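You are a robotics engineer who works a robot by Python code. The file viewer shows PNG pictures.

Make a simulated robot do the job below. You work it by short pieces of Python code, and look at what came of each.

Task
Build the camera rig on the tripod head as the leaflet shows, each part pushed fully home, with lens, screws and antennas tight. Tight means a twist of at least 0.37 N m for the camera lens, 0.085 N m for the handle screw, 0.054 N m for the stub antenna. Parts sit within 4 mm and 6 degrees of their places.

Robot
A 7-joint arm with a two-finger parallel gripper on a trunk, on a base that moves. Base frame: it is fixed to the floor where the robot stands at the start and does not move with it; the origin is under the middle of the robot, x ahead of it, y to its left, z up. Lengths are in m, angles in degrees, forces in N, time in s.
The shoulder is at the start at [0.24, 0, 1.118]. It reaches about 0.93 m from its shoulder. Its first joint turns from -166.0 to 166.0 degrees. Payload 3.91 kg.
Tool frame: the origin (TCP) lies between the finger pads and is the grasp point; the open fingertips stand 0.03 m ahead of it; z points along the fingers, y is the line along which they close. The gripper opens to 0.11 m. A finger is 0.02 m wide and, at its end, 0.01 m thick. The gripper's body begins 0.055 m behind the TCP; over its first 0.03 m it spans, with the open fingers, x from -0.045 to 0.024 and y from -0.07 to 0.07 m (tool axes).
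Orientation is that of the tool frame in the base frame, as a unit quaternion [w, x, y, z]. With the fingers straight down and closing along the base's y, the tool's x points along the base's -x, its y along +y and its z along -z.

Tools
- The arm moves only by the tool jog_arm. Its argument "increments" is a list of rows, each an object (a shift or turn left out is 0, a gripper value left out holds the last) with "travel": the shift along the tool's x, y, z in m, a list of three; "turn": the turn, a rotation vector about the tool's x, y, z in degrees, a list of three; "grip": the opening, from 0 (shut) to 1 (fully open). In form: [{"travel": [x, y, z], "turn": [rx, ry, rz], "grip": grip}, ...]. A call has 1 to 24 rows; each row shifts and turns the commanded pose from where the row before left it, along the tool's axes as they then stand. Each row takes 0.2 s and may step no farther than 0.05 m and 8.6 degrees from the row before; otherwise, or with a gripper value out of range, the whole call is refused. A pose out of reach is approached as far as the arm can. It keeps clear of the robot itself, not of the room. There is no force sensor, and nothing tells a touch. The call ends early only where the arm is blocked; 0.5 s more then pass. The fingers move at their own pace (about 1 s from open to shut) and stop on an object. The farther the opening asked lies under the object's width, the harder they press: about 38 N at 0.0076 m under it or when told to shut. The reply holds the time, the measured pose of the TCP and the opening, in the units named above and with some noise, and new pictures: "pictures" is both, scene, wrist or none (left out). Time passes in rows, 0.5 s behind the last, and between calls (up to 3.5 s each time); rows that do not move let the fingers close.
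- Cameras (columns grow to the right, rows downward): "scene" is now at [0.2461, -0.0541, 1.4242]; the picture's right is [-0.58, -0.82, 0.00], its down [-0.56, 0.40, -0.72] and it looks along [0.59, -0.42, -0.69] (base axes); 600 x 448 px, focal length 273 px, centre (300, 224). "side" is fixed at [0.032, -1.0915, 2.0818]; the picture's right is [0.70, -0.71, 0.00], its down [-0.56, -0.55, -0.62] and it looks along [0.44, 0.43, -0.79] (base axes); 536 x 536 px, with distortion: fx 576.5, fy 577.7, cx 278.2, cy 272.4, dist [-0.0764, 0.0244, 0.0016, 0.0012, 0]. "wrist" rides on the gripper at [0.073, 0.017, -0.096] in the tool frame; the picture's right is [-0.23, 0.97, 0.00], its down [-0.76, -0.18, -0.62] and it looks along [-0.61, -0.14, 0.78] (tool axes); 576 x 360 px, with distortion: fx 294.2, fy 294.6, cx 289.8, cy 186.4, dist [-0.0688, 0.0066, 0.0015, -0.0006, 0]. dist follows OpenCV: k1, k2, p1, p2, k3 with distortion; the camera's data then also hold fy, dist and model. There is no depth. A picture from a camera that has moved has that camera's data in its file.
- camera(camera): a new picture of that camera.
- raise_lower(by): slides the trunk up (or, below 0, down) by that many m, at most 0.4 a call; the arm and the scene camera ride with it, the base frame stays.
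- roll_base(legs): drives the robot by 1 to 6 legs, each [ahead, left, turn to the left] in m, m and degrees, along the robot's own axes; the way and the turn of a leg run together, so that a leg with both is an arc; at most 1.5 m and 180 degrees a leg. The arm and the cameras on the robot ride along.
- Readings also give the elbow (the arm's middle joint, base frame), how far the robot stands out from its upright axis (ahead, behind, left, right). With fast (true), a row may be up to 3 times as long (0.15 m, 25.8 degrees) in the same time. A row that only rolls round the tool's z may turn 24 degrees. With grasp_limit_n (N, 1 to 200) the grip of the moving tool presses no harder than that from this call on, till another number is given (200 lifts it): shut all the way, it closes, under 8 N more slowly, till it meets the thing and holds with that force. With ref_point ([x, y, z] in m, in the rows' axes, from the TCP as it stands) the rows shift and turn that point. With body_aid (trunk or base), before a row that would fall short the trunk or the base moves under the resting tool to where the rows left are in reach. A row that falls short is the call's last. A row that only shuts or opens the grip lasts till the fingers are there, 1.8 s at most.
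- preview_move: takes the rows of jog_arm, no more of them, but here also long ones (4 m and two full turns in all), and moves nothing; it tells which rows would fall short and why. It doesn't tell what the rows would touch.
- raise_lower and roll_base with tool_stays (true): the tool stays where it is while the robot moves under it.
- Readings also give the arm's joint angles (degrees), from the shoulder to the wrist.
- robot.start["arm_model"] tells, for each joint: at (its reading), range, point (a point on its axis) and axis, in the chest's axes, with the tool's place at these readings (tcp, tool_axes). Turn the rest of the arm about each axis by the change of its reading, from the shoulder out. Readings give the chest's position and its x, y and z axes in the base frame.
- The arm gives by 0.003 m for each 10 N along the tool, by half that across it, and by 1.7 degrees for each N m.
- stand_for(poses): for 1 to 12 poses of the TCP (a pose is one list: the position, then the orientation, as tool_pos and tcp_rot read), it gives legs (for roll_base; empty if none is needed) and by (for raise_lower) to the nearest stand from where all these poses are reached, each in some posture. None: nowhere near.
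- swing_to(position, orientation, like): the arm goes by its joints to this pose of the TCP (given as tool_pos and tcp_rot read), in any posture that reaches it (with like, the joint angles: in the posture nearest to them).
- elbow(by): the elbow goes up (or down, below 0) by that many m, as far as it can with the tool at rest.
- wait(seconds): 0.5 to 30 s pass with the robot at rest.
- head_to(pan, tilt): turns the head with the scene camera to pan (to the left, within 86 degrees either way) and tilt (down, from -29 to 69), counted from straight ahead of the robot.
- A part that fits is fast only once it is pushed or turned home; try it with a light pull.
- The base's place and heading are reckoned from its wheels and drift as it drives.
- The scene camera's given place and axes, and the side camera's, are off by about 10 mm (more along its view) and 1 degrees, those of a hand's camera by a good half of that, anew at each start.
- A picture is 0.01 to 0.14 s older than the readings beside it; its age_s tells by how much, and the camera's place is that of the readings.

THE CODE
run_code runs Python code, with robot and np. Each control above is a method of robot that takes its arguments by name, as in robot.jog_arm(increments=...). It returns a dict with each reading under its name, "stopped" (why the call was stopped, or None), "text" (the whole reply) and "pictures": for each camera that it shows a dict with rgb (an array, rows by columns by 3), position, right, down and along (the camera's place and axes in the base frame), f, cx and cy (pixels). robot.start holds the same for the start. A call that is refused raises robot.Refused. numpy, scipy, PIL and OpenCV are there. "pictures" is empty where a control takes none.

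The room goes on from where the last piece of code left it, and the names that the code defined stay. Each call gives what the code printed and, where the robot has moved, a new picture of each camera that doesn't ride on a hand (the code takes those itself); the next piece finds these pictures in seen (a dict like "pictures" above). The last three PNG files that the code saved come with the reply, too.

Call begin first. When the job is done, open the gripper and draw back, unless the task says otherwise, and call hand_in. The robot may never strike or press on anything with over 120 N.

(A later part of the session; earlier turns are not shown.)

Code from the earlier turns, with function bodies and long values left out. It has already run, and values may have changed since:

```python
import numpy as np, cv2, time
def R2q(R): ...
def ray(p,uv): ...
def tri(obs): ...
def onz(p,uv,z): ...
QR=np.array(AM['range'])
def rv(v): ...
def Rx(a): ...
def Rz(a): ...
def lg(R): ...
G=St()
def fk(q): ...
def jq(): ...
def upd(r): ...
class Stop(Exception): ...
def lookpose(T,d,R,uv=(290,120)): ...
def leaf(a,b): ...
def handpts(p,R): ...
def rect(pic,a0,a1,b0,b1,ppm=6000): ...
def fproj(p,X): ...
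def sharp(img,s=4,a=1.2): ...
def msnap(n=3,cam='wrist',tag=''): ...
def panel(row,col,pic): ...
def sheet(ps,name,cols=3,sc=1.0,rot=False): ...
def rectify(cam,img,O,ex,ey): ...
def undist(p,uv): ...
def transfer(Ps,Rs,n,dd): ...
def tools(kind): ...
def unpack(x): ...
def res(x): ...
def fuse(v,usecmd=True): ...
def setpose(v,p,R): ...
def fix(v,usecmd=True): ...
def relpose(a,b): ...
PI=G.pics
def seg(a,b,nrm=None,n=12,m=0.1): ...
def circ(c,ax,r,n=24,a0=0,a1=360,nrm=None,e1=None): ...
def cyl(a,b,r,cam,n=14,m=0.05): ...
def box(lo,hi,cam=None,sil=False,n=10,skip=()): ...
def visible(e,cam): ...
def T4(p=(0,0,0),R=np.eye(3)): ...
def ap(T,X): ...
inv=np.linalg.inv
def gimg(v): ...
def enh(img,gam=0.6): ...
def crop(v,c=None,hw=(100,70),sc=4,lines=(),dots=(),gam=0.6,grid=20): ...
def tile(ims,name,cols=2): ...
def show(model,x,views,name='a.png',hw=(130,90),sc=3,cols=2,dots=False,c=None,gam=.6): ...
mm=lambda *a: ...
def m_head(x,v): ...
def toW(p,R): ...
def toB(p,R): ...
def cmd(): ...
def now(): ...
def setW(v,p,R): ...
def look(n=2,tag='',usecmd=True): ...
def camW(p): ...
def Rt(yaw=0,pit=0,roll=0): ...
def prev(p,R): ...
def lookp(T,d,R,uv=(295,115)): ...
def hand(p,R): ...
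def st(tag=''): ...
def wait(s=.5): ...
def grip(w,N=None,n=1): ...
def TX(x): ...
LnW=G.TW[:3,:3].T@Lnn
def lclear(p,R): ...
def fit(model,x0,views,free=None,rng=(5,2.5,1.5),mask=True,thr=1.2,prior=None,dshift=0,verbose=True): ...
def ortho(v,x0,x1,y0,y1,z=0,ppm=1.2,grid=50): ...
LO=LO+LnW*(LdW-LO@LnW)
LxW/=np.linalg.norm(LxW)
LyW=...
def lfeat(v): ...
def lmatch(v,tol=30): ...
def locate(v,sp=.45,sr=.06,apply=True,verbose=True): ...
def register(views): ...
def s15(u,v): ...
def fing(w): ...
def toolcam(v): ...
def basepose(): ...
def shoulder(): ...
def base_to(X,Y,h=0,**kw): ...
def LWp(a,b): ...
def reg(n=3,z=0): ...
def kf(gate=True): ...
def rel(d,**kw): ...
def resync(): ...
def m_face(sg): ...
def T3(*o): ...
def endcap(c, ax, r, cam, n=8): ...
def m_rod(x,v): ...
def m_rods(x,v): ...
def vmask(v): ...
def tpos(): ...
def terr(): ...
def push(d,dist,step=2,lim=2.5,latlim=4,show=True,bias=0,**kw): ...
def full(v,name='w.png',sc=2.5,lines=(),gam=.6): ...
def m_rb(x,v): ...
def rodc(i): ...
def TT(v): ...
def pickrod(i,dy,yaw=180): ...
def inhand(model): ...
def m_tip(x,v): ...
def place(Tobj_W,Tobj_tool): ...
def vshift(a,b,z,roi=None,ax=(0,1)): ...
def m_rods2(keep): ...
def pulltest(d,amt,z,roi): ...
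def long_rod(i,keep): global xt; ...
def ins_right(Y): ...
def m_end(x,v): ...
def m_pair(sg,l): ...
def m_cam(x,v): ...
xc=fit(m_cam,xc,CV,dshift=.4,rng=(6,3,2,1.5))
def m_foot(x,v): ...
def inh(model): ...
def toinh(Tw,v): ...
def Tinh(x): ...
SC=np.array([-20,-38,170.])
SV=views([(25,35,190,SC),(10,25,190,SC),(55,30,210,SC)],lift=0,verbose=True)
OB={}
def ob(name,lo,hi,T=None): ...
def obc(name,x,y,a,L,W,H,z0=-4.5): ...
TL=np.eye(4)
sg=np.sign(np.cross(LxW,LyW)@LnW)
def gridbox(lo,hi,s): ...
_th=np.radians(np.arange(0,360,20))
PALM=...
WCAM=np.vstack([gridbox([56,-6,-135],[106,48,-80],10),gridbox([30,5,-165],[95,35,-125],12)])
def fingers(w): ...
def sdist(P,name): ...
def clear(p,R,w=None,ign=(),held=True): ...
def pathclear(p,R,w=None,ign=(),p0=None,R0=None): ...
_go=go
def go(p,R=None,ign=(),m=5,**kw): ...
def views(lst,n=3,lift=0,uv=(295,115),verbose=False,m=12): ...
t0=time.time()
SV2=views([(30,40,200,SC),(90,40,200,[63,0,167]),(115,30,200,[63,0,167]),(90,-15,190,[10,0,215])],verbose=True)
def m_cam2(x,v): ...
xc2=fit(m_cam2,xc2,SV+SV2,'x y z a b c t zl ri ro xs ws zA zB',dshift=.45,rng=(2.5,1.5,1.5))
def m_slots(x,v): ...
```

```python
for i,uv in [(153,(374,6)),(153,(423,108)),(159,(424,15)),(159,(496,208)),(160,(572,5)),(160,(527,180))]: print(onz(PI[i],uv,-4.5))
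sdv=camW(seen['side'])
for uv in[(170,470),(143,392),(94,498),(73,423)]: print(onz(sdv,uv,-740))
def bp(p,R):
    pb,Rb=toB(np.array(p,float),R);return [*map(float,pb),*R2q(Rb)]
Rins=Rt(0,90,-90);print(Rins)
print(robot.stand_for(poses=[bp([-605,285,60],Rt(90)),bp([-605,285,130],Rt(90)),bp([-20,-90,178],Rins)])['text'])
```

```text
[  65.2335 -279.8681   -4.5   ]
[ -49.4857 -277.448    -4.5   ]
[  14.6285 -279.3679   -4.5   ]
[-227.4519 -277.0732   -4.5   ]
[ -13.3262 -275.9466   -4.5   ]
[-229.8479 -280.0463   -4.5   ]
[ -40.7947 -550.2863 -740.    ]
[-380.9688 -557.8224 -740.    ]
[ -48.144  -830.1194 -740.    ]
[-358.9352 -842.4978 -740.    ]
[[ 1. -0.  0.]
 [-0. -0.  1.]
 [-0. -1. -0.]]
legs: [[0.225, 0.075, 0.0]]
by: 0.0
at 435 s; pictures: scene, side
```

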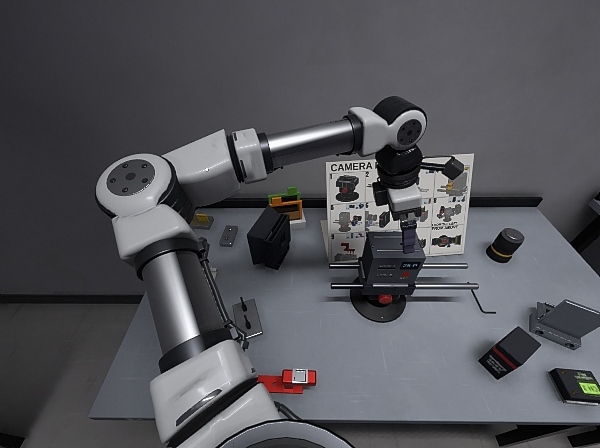

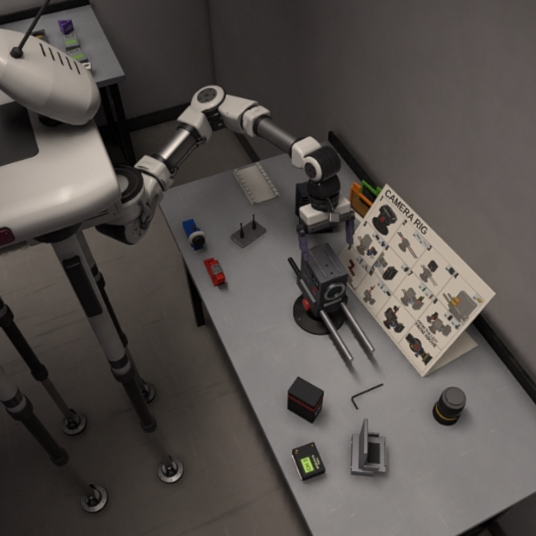

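```python
ob('table',[-660,-278,-40],[660,365,-4.5])
go([-20,-30,330],Rt(60,0));go([-200,-20,330],Rt(60,0))
base_to(-500,-646,0);st()
r=upd(robot.raise_lower(by=-0.07,tool_stays=True));resync();st();print(shoulder())
for p,R in[([-605,285,60],Rt(90)),([-605,285,130],Rt(90)),([-20,-90,178],Rins),([-20,-90,178],Rt(0,90,90)),(lookp(LWp(.3,.45),260,Rt(6,30)),Rt(6,30))]: print(p,prev(p,R))
```

```text
base [-503.3 -646.     0. ] shoulder [-501. -407.  366.]
 t 442.2 p [-490.5   -1.5  330.6] err [0.1 0.1 0.4] [-0.  -0.  -0.1] w 110.1 q [-59.5 103.3  71.3 116.5  69.5 100.   59.2]
 t 443.8 p [-490.8   -1.4  331. ] err [0.1 0.1 0.4] [-0.  -0.  -0.1] w 110.1 q [-58.4 108.2  65.2 110.3  63.4 105.2  60.6]
[-499.2536 -406.6839  298.2   ]
[-605, 285, 60] every row is in reach
[-605, 285, 130] every row is in reach
[-20, -90, 178] every row is in reach
[-20, -90, 178] would fall short: row 3, 4, 5, 6 (row 3: joint 2, 6 at its end (1 is at the shoulder); short by 0.01 m and 3.0 degrees; another posture of the arm reaches the last pose; with body_aid the robot looks for a place from which the rows are in reach)
[ -1.8992 103.1651 243.3108] every row is in reach
at 444 s; pictures: scene, side
```

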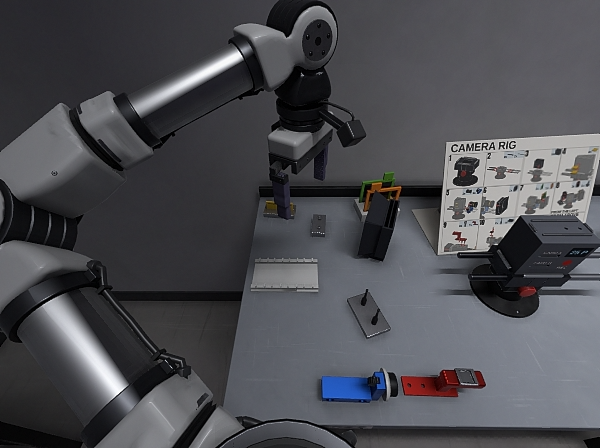

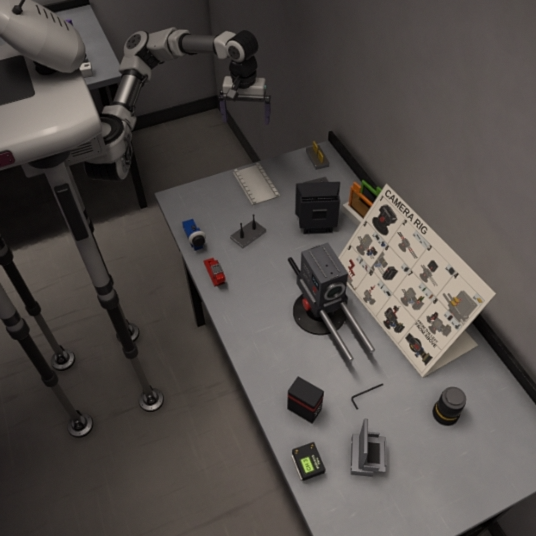

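```python
def reg(lst=((.2,.35,250,0,25),(.3,.35,260,-20,30),(.2,.3,280,15,20))):
    vs=views([(yaw,pit,d,LWp(a,b)) for a,b,d,yaw,pit in lst],n=2,m=25)
    D=register(vs);G.p,G.R=cmd();return D
go([-150,60,330],Rt(10,20));reg();st()
go([-200,80,330],Rt(40,10));go([-500,150,220],Rt(40,10))
KC=np.array([-583,282,28.])
KV=views([(10,25,180,KC),(45,15,180,KC),(90,0,180,KC),(170,-35,190,KC)],verbose=True)
tile([crop(v,(295,115),(100,70),4.5) for v in KV],'a.png',2)
```

```text
drift [-3.9   3.14] 0.241 [435, 348, 400]
[[-0.04  0.33 -0.28  0.03  0.02  0.01]
 [ 0.52 -0.13  0.31  0.02  0.03  0.01]
 [-0.41 -0.15 -0.26  0.02 -0.1  -0.03]]
 t 453.3 p [-40.1 131.2 310.4] err [-1.  -0.  -0.6] [ 0.4 -0.2 -0.1] w 110.1 q [ 25.4 109.9  95.2  39.6  93.3  97.7 102.8]
d=188 t 459.8 p [-572.1  249.5   92.4] err [-0.4 -0.8  1.1] [-0.  -0.  -0.2] w 110.1 q [-48.2  90.4  93.7  86.2 108.7  70.  128.4]
d=180 t 462.1 p [-566.8  275.6   87.5] err [-0.2  0.6 -1.6] [ 0. -0. -0.] w 110.1 q [-34.7  90.6  93.3  65.3 102.7  83.5 103.6]
d=180 t 464.5 p [-582.9  289.5   90.9] err [-0.   0.9 -0.6] [-0.2 -0.1 -0.1] w 110.1 q [-26.4  88.7  87.3  40.1  92.8  90.8  76.8]
d=190 t 468.6 p [-595.5  246.    90.7] err [-0.2  0.6  0.6] [ 0.3 -0.2 -0.2] w 110.1 q [-57.5  75.5  82.1  92.5 118.2  65.7 -24.5]
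at 469 s; pictures: scene, side, a.png
```

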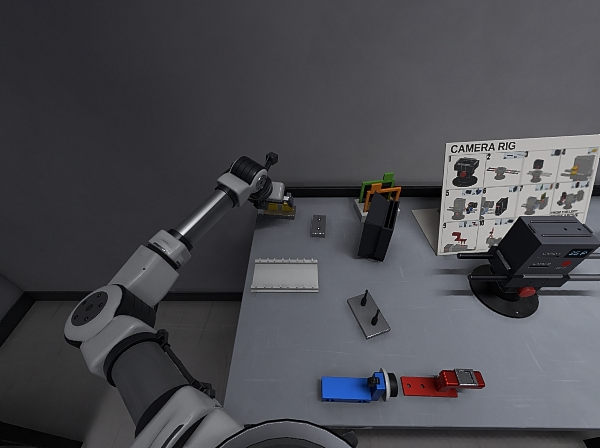

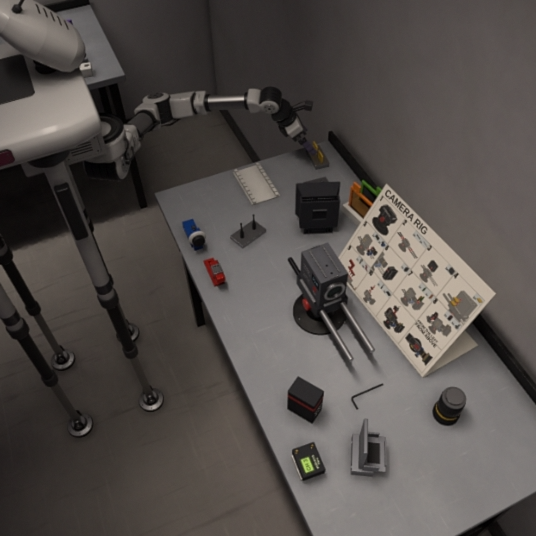

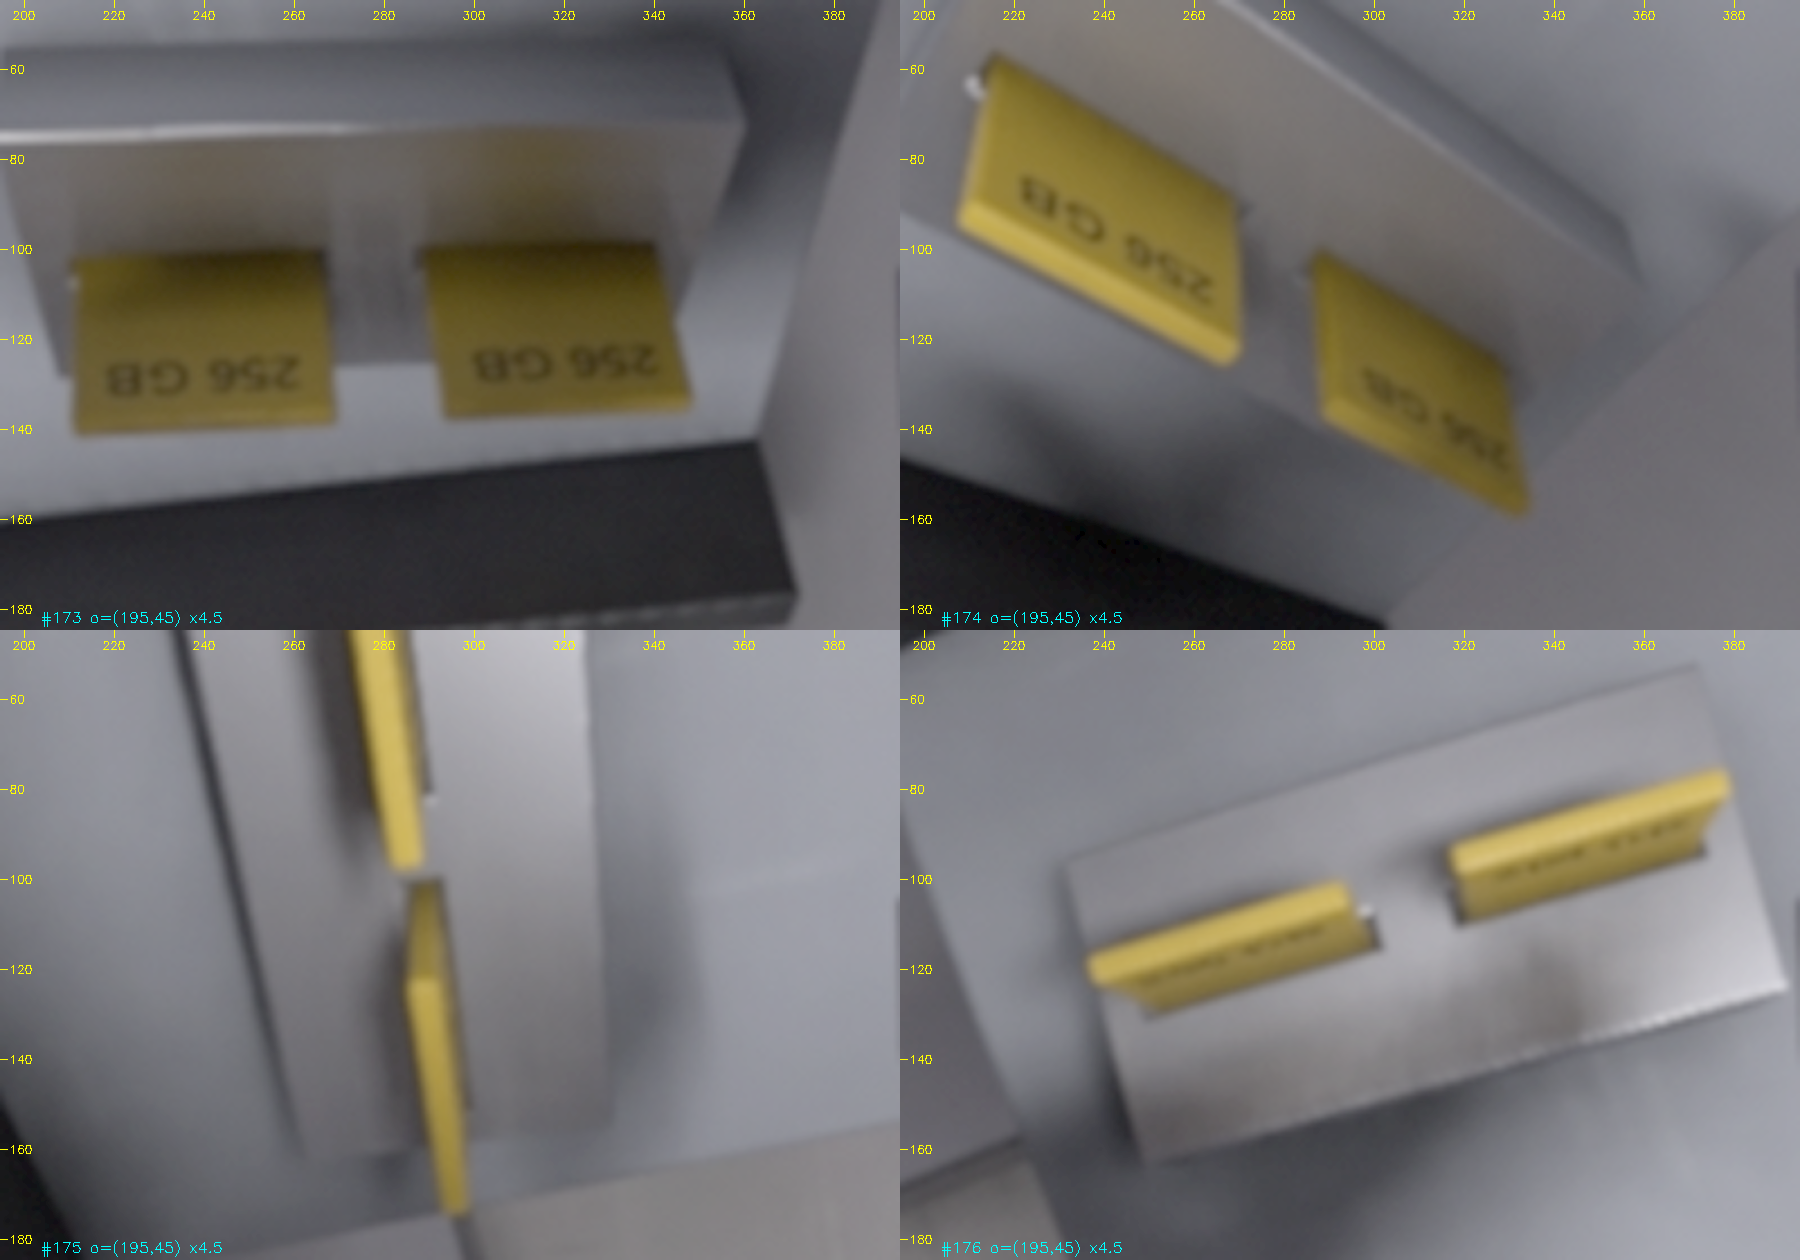

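```python
print(T3(173,211,141,174,207,94.5,176,236.5,119),T3(173,270,138,174,269,124.5,175,285,97.5,176,293.5,102),T3(173,293.5,137,174,289,136,175,289,122.5,176,317,94),T3(173,348.5,135,174,334,159,175,296,174,176,378,77),sep='\n')
print('holder top',T3(173,360,72,174,360,109,176,392,124),T3(173,267,100,174,269,91,176,301,115))
def m_card(x,v):
    return TX(x),lambda cam:box([-x['W']/2,-x['t']/2,-x['l']],[x['W']/2,x['t']/2,0],sil=True,skip=('z-',),n=8)
```

```text
(array([-557.1946,  264.0663,   74.544 ]), array([23.4023, 30.9496, 52.0391]))
(array([-570.7239,  286.9001,   38.4487]), array([ 4.7442,  2.6471,  4.3419, 10.1709]))
(array([-575.4374,  283.1418,   47.5985]), array([5.7597, 2.2298, 2.2348, 8.8338]))
(array([-578.0883,  264.7449,   84.6374]), array([33.0937,  8.7265, 18.8046, 35.445 ]))
holder top (array([-573.797 ,  231.2403,   82.2194]), array([36.5591,  0.6971, 36.0567])) (array([-571.6652,  286.2173,    8.0202]), array([5.3028, 3.5003, 8.6191]))
at 469 s; pictures: none, as the robot has not moved
```

```python
a1=T3(173,211,141,174,207,94.5,176,378,78);a2=T3(173,270,138,174,269,124.5,175,285,97.5,176,317,95);b1=T3(173,293.5,137,174,289,136,175,289,122.5,176,293.5,102);b2=T3(173,348.5,135,174,334,159,175,296,174,176,236.5,119)
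print(a1,a2,b1,b2,sep='\n')
print('holder top',T3(173,360,72,174,360,109,175,331,155,176,249,163))
XK=[]
for a,b in((a1,a2),(b1,b2)):
    c=(a[0]+b[0])/2;d=a[0]-b[0]
    x=fit(m_card,dict(x=c[0],y=c[1],z=c[2],a=np.degrees(np.arctan2(d[1],d[0])),b=0,c=0,W=36,t=4,l=24),KV,dshift=.4,free='x y z a b c W t',rng=(3,2,1.5));XK.append(x)
def m_cards(x,v):
    return T4(),lambda cam:[dict(e,P=ap(TX(k),e['P']),line=ap(TX(k),e['line']),N=None) for k in XK for e in m_card(k,v)[1](0) if visible(e,ap(inv(TX(k)),cam))]
show(m_cards,{},KV,hw=(100,70),sc=4)
```

```text
(array([-530.9282,  281.6491,   42.0382]), array([0.0862, 0.5086, 0.4503]))
(array([-566.3355,  284.6978,   41.9732]), array([0.2293, 0.2173, 1.0577, 0.9427]))
(array([-580.5379,  286.2048,   42.1589]), array([0.3307, 0.1766, 1.109 , 0.8902]))
(array([-615.9014,  290.1206,   41.8481]), array([0.2742, 0.5029, 0.9246, 1.115 ]))
holder top (array([-625.5245,  266.2522,   12.7932]), array([0.3445, 0.708 , 0.8511, 0.9632]))
fit n [40, 32, 32, 32] med 0.13 x=-548.50(0.24) y=282.39(0.54) z=41.98(0.64) a=-6.04(0.27) b=0.01(0.35) c=1.04(0.60) W=35.21(0.18) t=3.26(0.18)
 shifts [[0.2, -0.0, -0.2], [-0.0, 0.1, -0.1], [-0.2, 0.3, 0.3], [0.0, -0.8, 0.0]]
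fit n [32, 32, 32, 32] med 0.12 x=-598.44(0.41) y=288.20(0.60) z=41.56(0.67) a=-6.37(0.36) b=-0.45(0.50) c=-0.41(0.68) W=35.09(0.21) t=3.15(0.22)
 shifts [[-0.2, -0.1, -0.1], [0.0, 0.1, 0.2], [-0.1, 0.4, 0.1], [0.3, -0.5, -0.3]]
at 469 s; pictures: a.png
```

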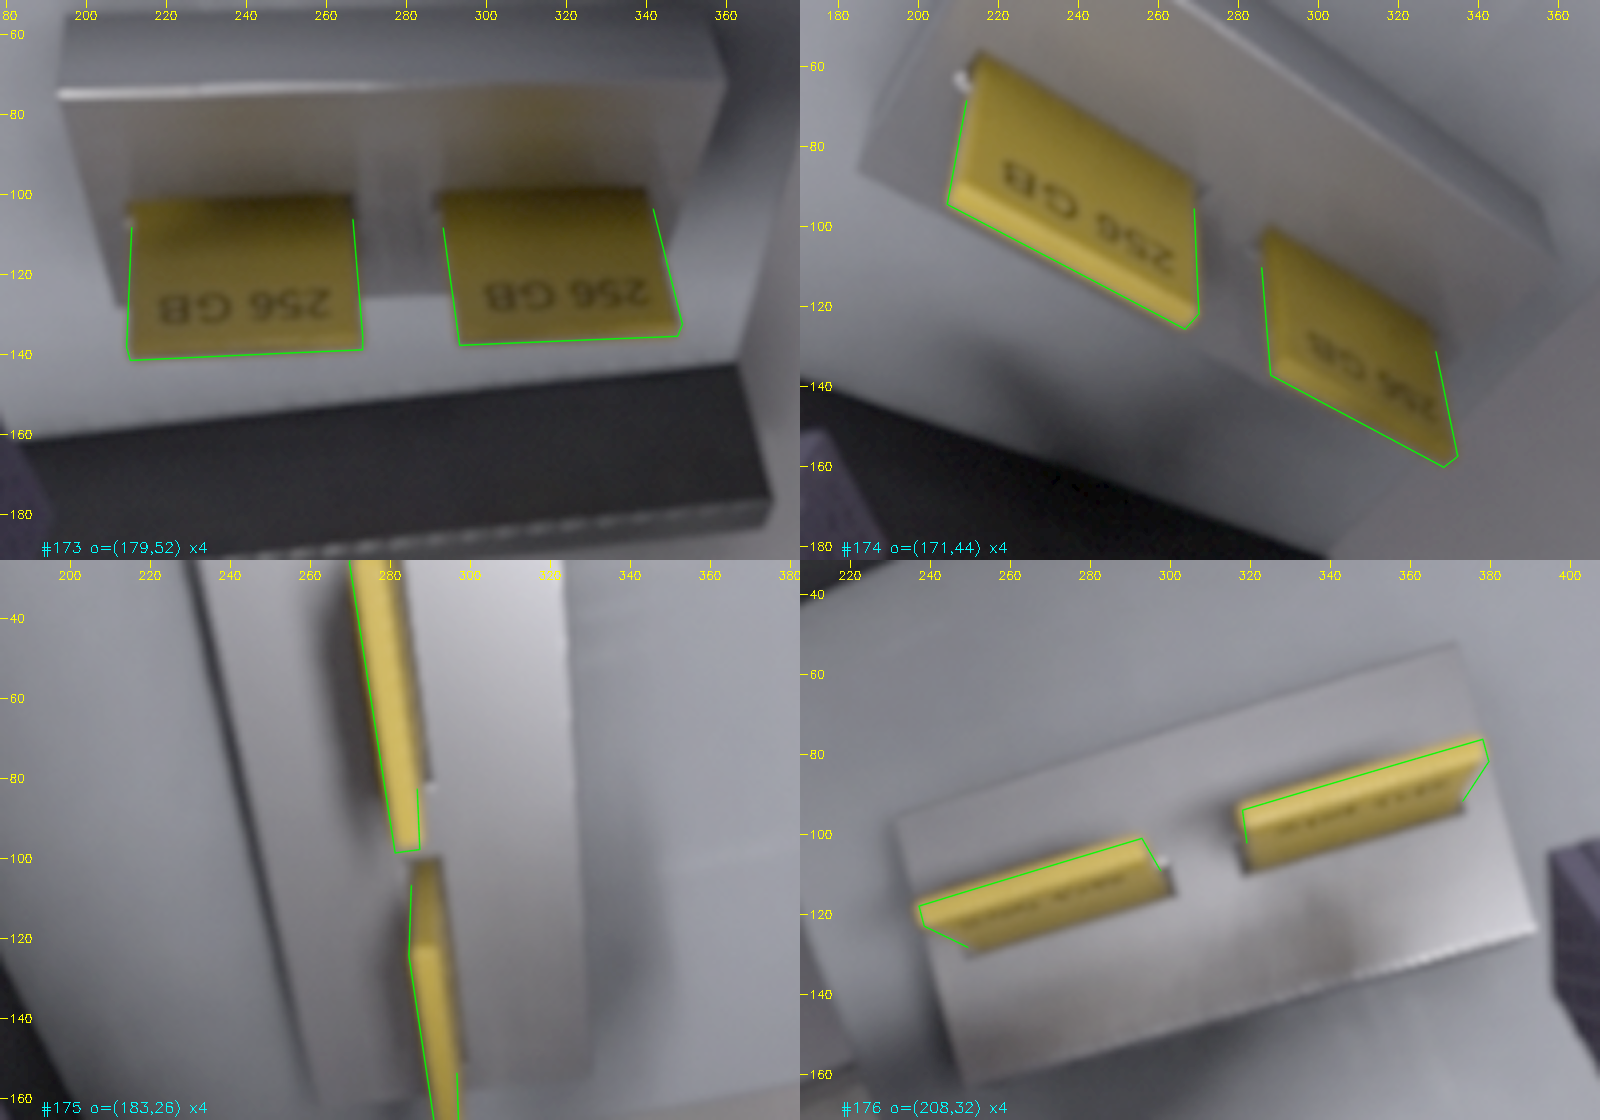

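```python
def rot_to(yaw,pit=0,p=None,via=None,**kw):
    pass
del OB['cards'];obc('cardholder',-573.5,285.3,-6.3,108,50,17.5)
for i,k in enumerate(XK): ob('card%d'%i,[-18,-2,-30],[18,2,0],TX(k))
def Tcard(k): return T4([k['x'],k['y'],k['z']],Rz(k['a']))
k=XK[0];Rg=Rt(270-6.2);pg=np.array([k['x'],k['y'],58.])
go([-560,240,150],Rt(200,-10),grip=24/110);go(pg+[0,0,60],Rg);go(pg+[0,0,20]);go(pg,step=5,m=3)
def intool(model,x,v,free,**kw):
    xx=fit(model,x,[v],free,**kw);return xx,inv(TT(v))@TX(xx)
v=look(3);xx,T=intool(m_card,dict(k,l=24),v,'x y',rng=(4,2));print(T[:3,3],lg(T[:3,:3]@Rx(180)));show(m_card,xx,[v],hw=(100,70),sc=4)
```

```text
fit n [32] med 0.14 x=-549.45(0.12) y=282.59(0.07)
[ 0.7144 -0.1103 16.7028] [ -0.074    1.8121 179.8851]
at 475 s; pictures: scene, side, a.png
```

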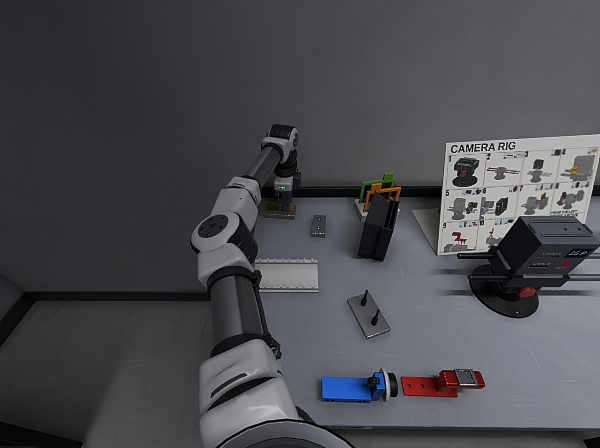

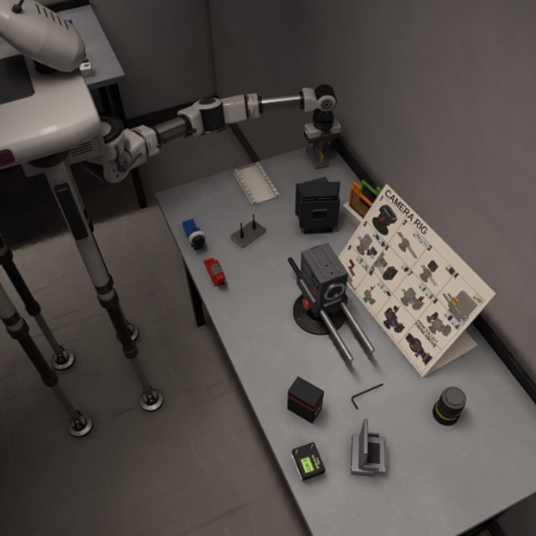

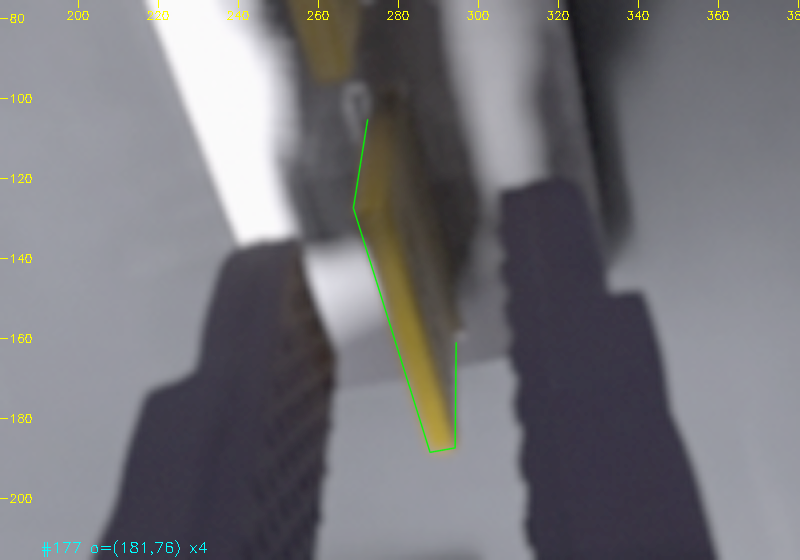

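```python
grip(0,N=200,n=2);st();del OB['card0']
go(pg+[0,0,8],step=4,free=False);print(terr());go(pg+[0,0,25],step=6,free=False);go(pg+[0,0,70]);st()
go([-520,120,160],Rt(264,0));v=look(3)
tile([crop(v,(285,120),(70,60),6)],'a.png')
sv=robot.camera(camera='scene')['pictures']['scene'];s=camW(sv);tile([crop(s,G.p+[0,0,-30],(30,30),10)],'b.png')
```

```text
t 475.8 p [-548.7  282.8   58.8] err [-0.2  0.3  0.7] [-0.   0.2  0.1] w 2.8 q [ -25.5   81.4   77.1   45.2  105.2   93.1 -101.9]
(array([-0.8463, -0.5456,  0.131 ]), array([-0.1602,  0.075 ,  0.0593]))
 t 478.4 p [-548.9  281.3  128.9] err [-0.3 -1.   0.8] [-0.   0.2  0.1] w 2.8 q [ -25.7   86.8   75.3   45.8  102.6   98.4 -102.4]
at 480 s; pictures: scene, side, a.png, b.png
```

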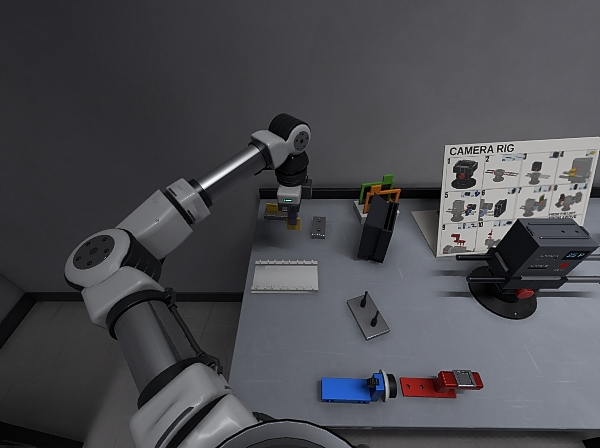

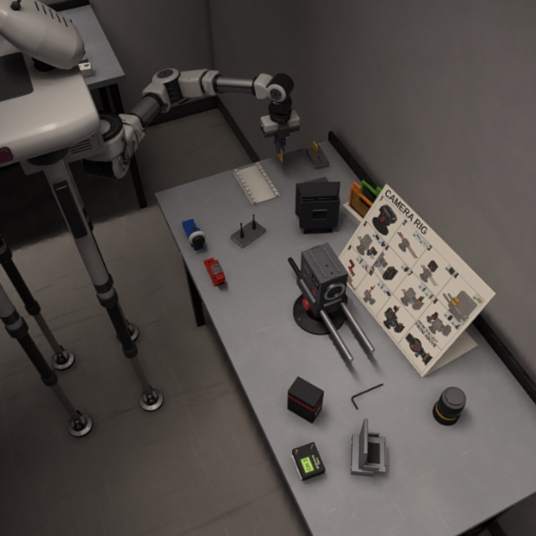

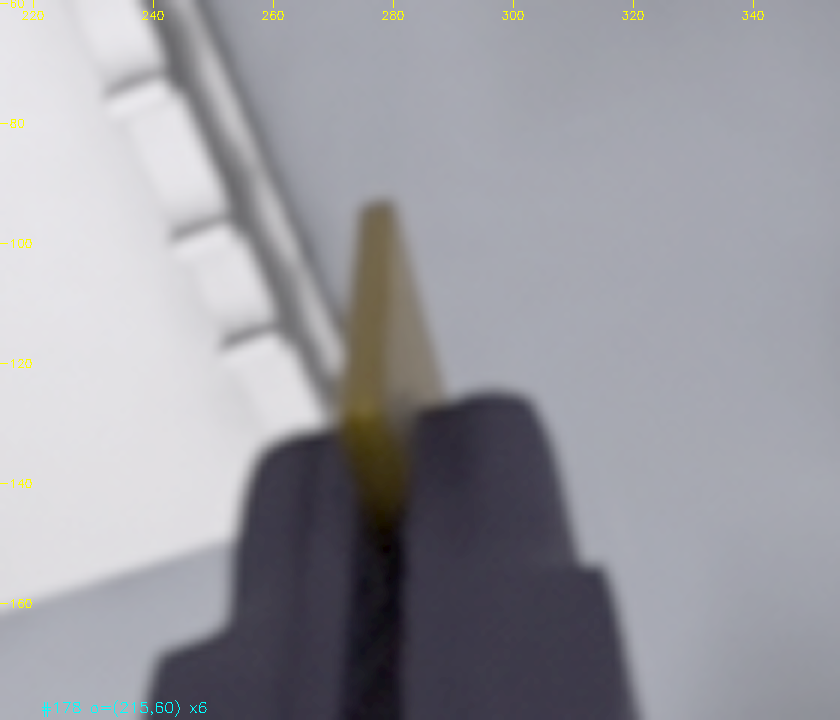

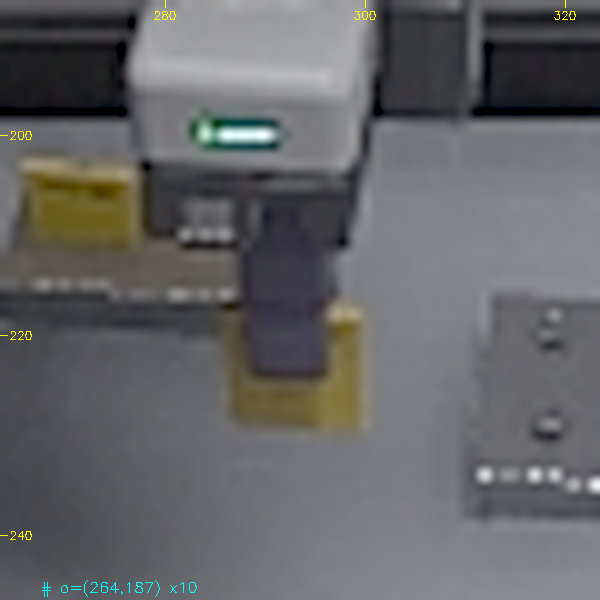

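```python
def m_cardh(x,v):
    def ef(cam):
        h=x['t']/2;w=18
        return [seg([w,-h,-28],[w,-h,0],n=10),seg([w,-h,0],[w,h,0],n=4,m=.25),seg([w,h,0],[-5,h,0],n=10)]
    return TT(v)@TX(x),ef
def meas_card(v,x0):
    o,d=ray(toolcam(v),(277,93.5));print('corner',o+d*(x0+18-o[0])/d[0])
    xk=fit(m_cardh,dict(x=x0,y=.4,z=58,a=0,b=0,c=0,t=3.4),[v],'y z t',rng=(4,2,1.5));show(m_cardh,xk,[v],hw=(50,40),sc=6);return xk
xk=meas_card(v,.7)
G.held=gridbox([-18,-2,16],[19,2,59],6)
go([-450,0,230],Rt(180,0));go([-300,-80,280],Rt(90,0));st()
Rm=Rt(90)@rv(lg(Rt(90).T@Rins)*.5)
print(prev([-120,-140,230],Rm));go([-120,-140,230],Rm);st()
print(prev([-20,-130,180],Rins));go([-20,-130,180],Rins);st()
```

```text
corner [18.7     0.71   54.7051]
fit n [22] med 0.08 y=0.87(0.08) z=55.25(0.39) t=3.10(0.16)
 t 486.5 p [-301.4  -81.1  278.8] err [-1.3 -0.9 -1. ] [ 0.3  0.1 -0.1] w 2.8 q [-31.6 106.3  69.1 119.4  65.6  99.2  -2.3]
every row is in reach
 t 488.6 p [-121.3 -140.5  229. ] err [-1.1 -0.4 -0.8] [ 0.1 -0.1  0. ] w 2.8 q [  9.7 117.2  92.4 122.7 102.6 102.9 -39.3]
every row is in reach
 t 490.6 p [ -21.3 -130.5  178.9] err [-1.1 -0.4 -1. ] [-0.3 -0.1 -0.3] w 2.8 q [ 48.1 116.1 136.4 103.6 125.1 115.3 -54.6]
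at 491 s; pictures: scene, side, a.png
```

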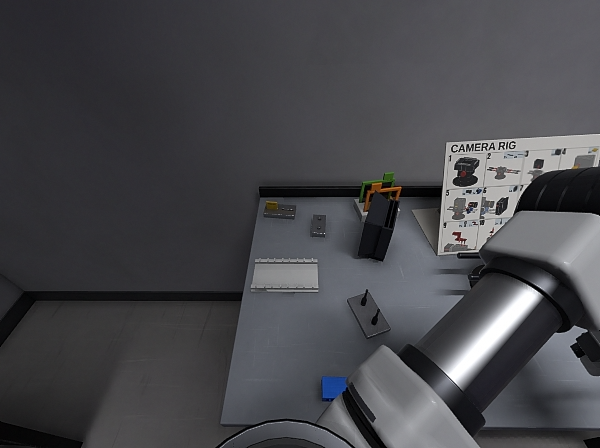

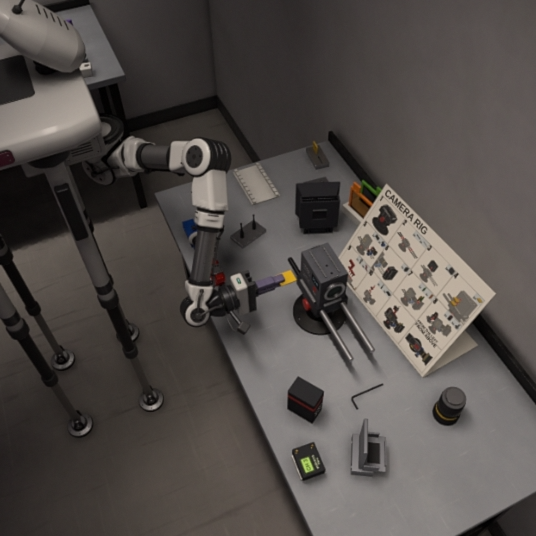

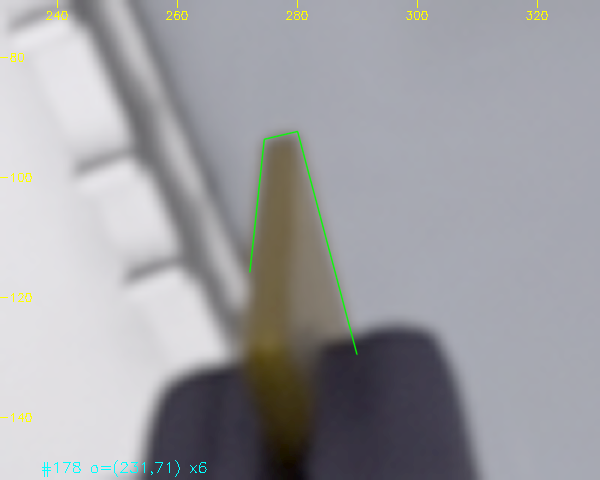

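```python
def fkW(q):
    p,R,pts,axs=fk(q);pw,Rw=toW(p,R);return pw,Rw,ap(inv(G.TW),pts*1000),axs@G.TW[:3,:3]
def jac(q):
    p,R,pts,axs=fkW(q);return p,R,np.vstack([np.cross(axs,p-pts).T/300,axs.T])
def ik(p,R,q0,it=60):
    q=np.array(q0,float)
    for i in range(it):
        pc,Rc,J=jac(q);e=np.r_[(p-pc)/300,np.radians(lg(R@Rc.T))]
        if np.linalg.norm(e)<1e-4: return q
        dq=J.T@np.linalg.solve(J@J.T+1e-4*np.eye(6),e);q+=np.degrees(dq)*min(1,.4/np.abs(dq).max())
    return None
def margin(q): return np.minimum(q-QR[:,0],QR[:,1]-q)
def swivel(p,R,q0,n=20,ds=8):
    out={}
    for sgn in(1,-1):
        q=ik(p,R,q0);nprev=None
        if q is None: return []
        for k in range(n):
            out[sgn*k]=q.copy();nv=np.linalg.svd(jac(q)[2])[2][-1]
            nv=nv*sgn*np.sign(nv[np.abs(nv).argmax()]) if nprev is None else nv*np.sign(nv@nprev)
            nprev=nv;q=ik(p,R,q+nv*ds)
            if q is None:break
    return [out[k] for k in sorted(out)]
for q in swivel(np.array([-20,-85,146.]),Rins,jq(),9,16): print(q.round(0),fkW(q)[2][3].round(0),margin(q).min().round(0))
print(jq(),fkW(jq())[2].round(0))
```

```text
[ 24.  63.  90.  99. 209. 122.   5.] [-342. -126.  137.] -45.0
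[ 24.  70.  96.  99. 199. 125.  -3.] [-334. -112.  174.] -35.0
[ 25.  77. 102.  99. 188. 126. -11.] [-324. -105.  211.] -24.0
[ 27.  83. 107.  99. 178. 127. -19.] [-312. -103.  248.] -14.0
[ 29.  90. 112.  99. 167. 126. -28.] [-300. -107.  284.] -11.0
[ 32.  96. 118.  99. 157. 124. -36.] [-286. -117.  319.] -9.0
[ 36. 102. 125.  99. 147. 120. -43.] [-272. -133.  353.] -5.0
[ 41. 107. 132.  99. 138. 116. -49.] [-256. -156.  385.] -1.0
[ 46. 113. 140.  99. 129. 111. -55.] [-241. -184.  412.] 4.0
[ 53. 117. 149.  99. 122. 105. -59.] [-226. -216.  434.] -2.0
[ 60. 120. 159.  99. 115.  98. -63.] [-213. -252.  450.] -12.0
[ 68. 122. 169.  99. 109.  92. -65.] [-201. -289.  459.] -22.0
[ 76. 123. 179.  99. 103.  85. -67.] [-190. -328.  463.] -32.0
[ 84. 122. 189.  99.  97.  78. -68.] [-182. -367.  460.] -42.0
[ 92. 120. 200.  99.  91.  71. -69.] [-175. -406.  452.] -53.0
[100. 117. 209.  99.  85.  64. -69.] [-171. -444.  436.] -62.0
[107. 113. 219.  99.  78.  57. -68.] [-169. -481.  415.] -72.0
[ 48.1 116.1 136.4 103.6 125.1 115.3 -54.6] [[-503. -406.  399.]
 [-503. -406.  299.]
 [-431. -341.  347.]
 [-239. -199.  435.]
 [-150. -231.  360.]
 [ -22. -336.  180.]
 [ -22. -266.  180.]]
at 491 s; pictures: none, as the robot has not moved
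```

```python
G.held=gridbox([-18,-2,16],[19,2,55],6)
def slotpose(z,gap): return np.array([-19.5-xk['x'],-38-55.2-gap,z+xk['y']])
p=slotpose(146.5,7);print(prev(p,Rins),prev(p+[0,28,0],Rins))
go(p+[0,-8,0]);go(p,step=4,m=2);st();v=look(3)
xs=fit(m_cam2,xc2,[v],'x y z',rng=(3,2,1.5));show(m_cam2,xs,[v],hw=(200,130),sc=3.5)
Ts=inv(TT(v))@TX(xs);print(ap(Ts,[-19.9,-37.7,-68.9]),ap(Ts,[-19.9,-37.7,-37]))
```

```text
every row is in reach every row is in reach
 t 492.4 p [ -20.8 -100.   145.5] err [-0.6  0.2 -1.7] [-0.2 -0.2 -0.1] w 2.8 q [ 47.  112.4 139.5 100.2 128.5 112.4 -55.4]
fit n [50] med 0.17 x=-0.19(0.10) y=0.86(0.30) z=215.78(0.14)
[ 0.9685 -1.0734 63.5398] [  1.133  -32.9725  63.3611]
at 492 s; pictures: scene, side, a.png
```

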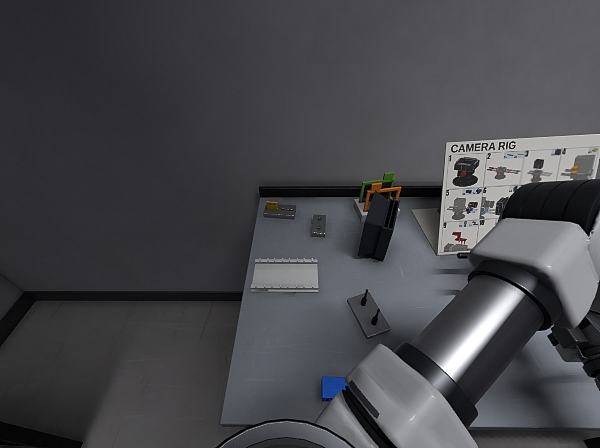

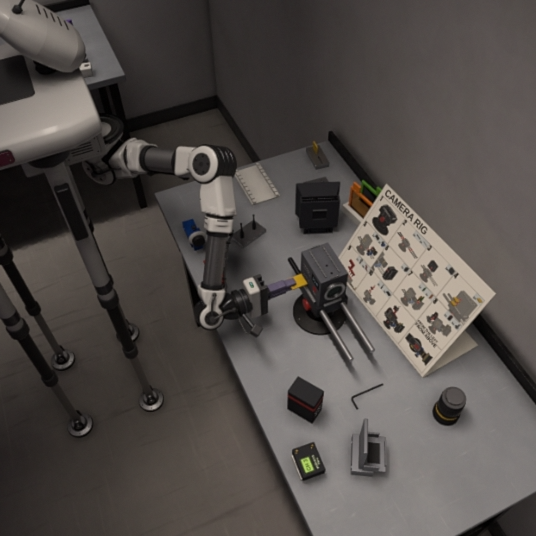

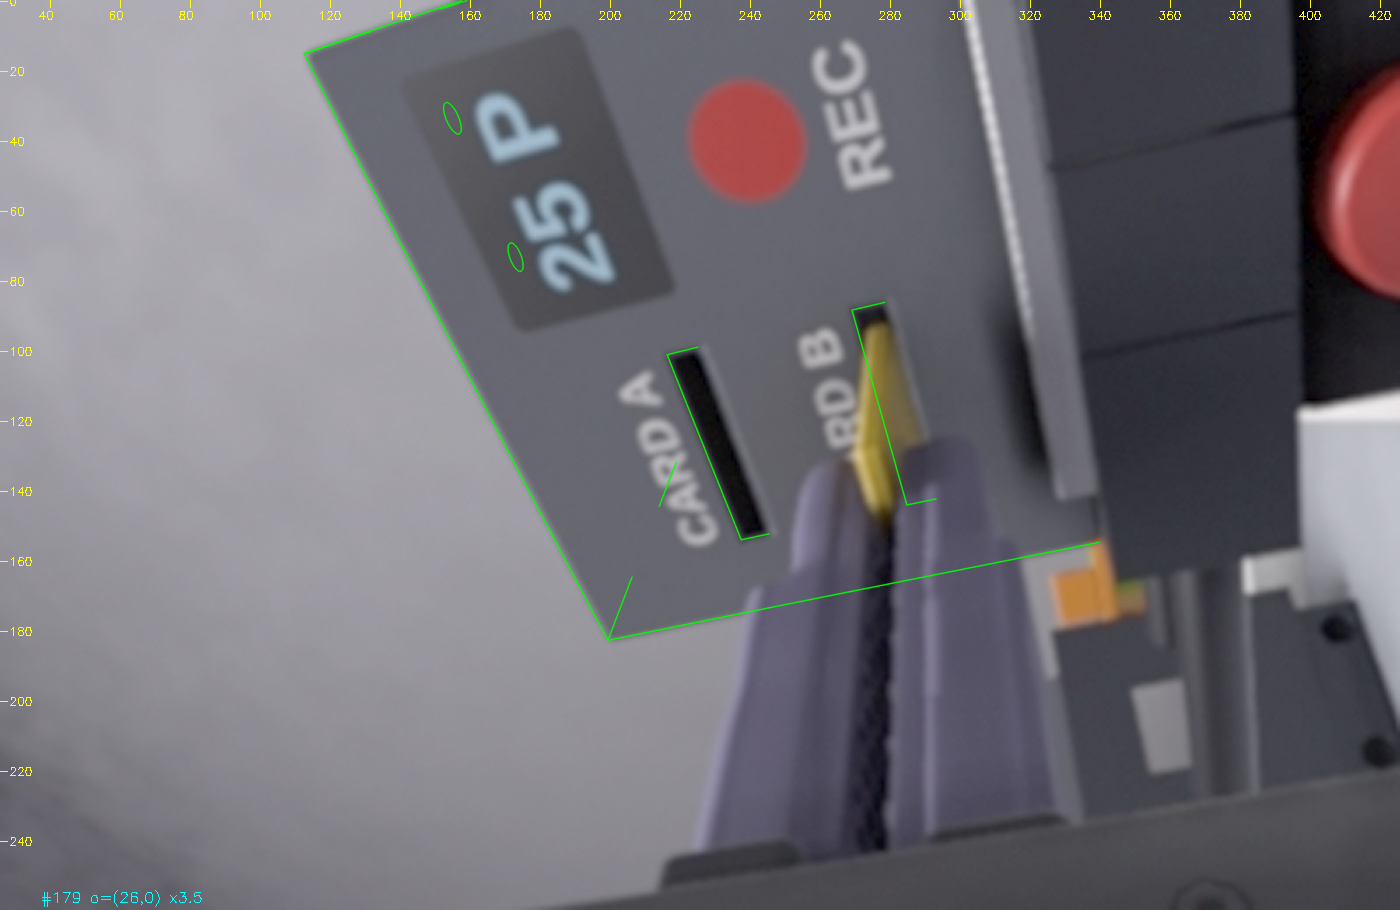

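```python
def slot_off(zs):
    v=look(2,usecmd=False);xs=fit(m_cam2,xc2,[v],'x y z',rng=(3,2,1.5),verbose=False);s=ap(inv(TT(v))@TX(xs),[-19.9,-37.7,zs])-[xk['x'],.6,xk['z']];print('slot - card (tool)',s.round(2));return s,v
G.ign=('held:body','held:head')
rel([0,3,1.2],m=1);s,v=slot_off(-68.8)
if abs(s[1])>.7 or abs(s[0])>1: rel([s[0]*.7,1,-s[1]*.7],m=1);s,v=slot_off(-68.8)
ok=push([0,1,0],12,step=2,lim=3,m=1)
v=look(usecmd=False);tile([crop(v,(270,120),(70,60),5)],'a.png')
```

```text
slot - card (tool) [0.39 0.2  4.96]
s 2.0 at [-20.3 -95.  147.4] lag -0.2 lat [-0.1  0.  -1.2] rot [-0.2 -0.1  0. ] w 2.8
s 4.0 at [-20.3 -93.6 148. ] lag 0.4 lat [-0.1  0.  -0.5] rot [-0.2 -0.1 -0. ] w 2.8
s 6.0 at [-20.2 -91.6 148.7] lag 0.4 lat [0.  0.  0.2] rot [-0.2 -0.1 -0.1] w 2.8
s 8.0 at [-20.2 -87.7 148.2] lag -1.5 lat [-0.   0.  -0.3] rot [-0.2 -0.1 -0.2] w 2.8
s 10.0 at [-20.4 -88.  146.8] lag 0.8 lat [-0.2  0.  -1.8] rot [-0.1 -0.1 -0. ] w 2.8
s 12.0 at [-19.7 -86.3 147.2] lag 1.1 lat [ 0.5  0.  -1.3] rot [-0.5 -0.1 -0.2] w 2.8
at 496 s; pictures: scene, side, a.png
```

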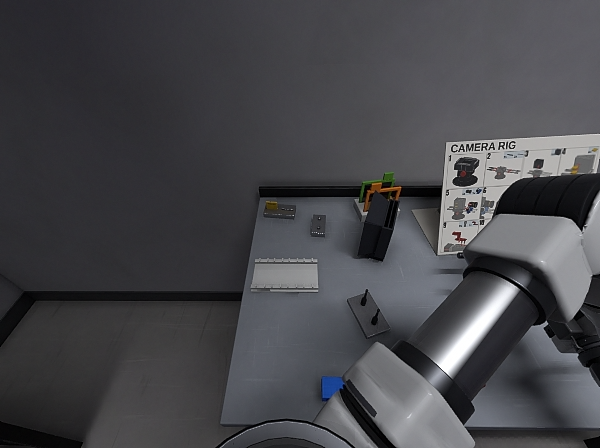

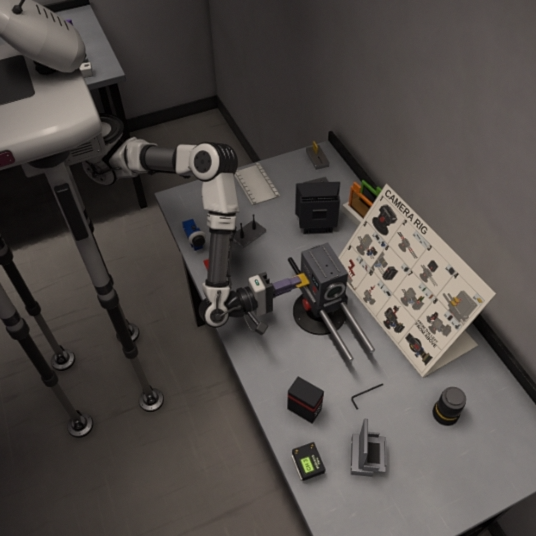

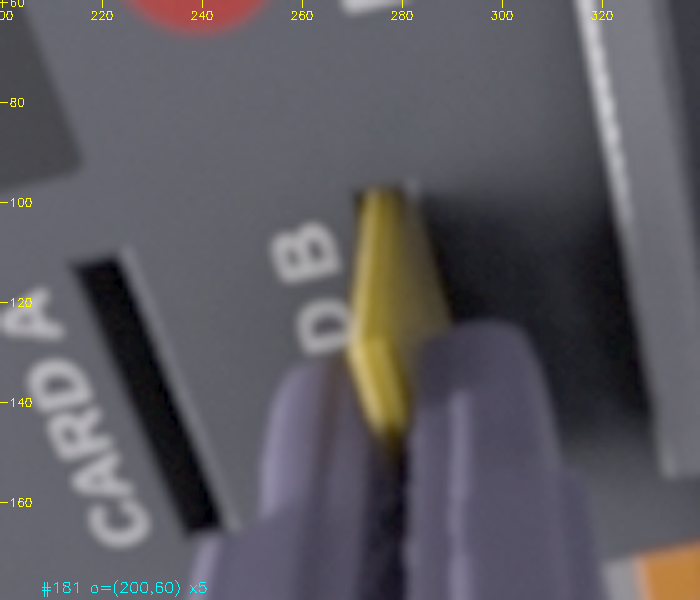

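```python
G.ign=('held:body','held:head','fing:body','fing:head')
rel([0,0,-.7],free=False)
ok=push([0,1,0],20,step=2,lim=5.5)
v=look(usecmd=False);tile([crop(v,(270,120),(70,60),5)],'a.png');s,v=slot_off(-68.8)
```

```text
s 2.0 at [-19.8 -84.2 147.5] lag 1.0 lat [ 0.4  0.  -0.4] rot [-0.2 -0.2 -0.1] w 2.8
s 4.0 at [-20.9 -81.4 147.2] lag 0.2 lat [-0.7  0.  -0.6] rot [-0.2 -0.1 -0.2] w 2.8
s 6.0 at [-20.4 -80.2 147.5] lag 1.0 lat [-0.2  0.  -0.3] rot [-0.2 -0.1 -0.2] w 2.8
s 8.0 at [-20.3 -78.5 148.1] lag 1.3 lat [-0.1  0.   0.2] rot [-0.2 -0.1 -0.3] w 2.8
s 10.0 at [-21.  -76.9 147.3] lag 1.7 lat [-0.8  0.  -0.6] rot [-0.2 -0.1 -0.2] w 2.8
s 12.0 at [-19.9 -76.  147.2] lag 2.8 lat [ 0.3  0.  -0.7] rot [-0.2 -0.1 -0.2] w 2.8
s 14.0 at [-19.7 -73.9 146. ] lag 2.7 lat [ 0.5  0.  -1.9] rot [-0.  -0.1 -0. ] w 2.8
s 16.0 at [-20.1 -71.2 147.9] lag 2.0 lat [0.1 0.  0. ] rot [-0.2 -0.  -0.3] w 2.8
s 18.0 at [-19.9 -69.3 147.5] lag 2.1 lat [ 0.3  0.  -0.4] rot [-0.1 -0.2 -0.2] w 2.8
s 20.0 at [-20.  -68.2 147.3] lag 3.0 lat [ 0.2  0.  -0.6] rot [-0.2 -0.1 -0.3] w 2.8
slot - card (tool) [ -0.55  -0.81 -23.39]
at 501 s; pictures: scene, side, a.png
```

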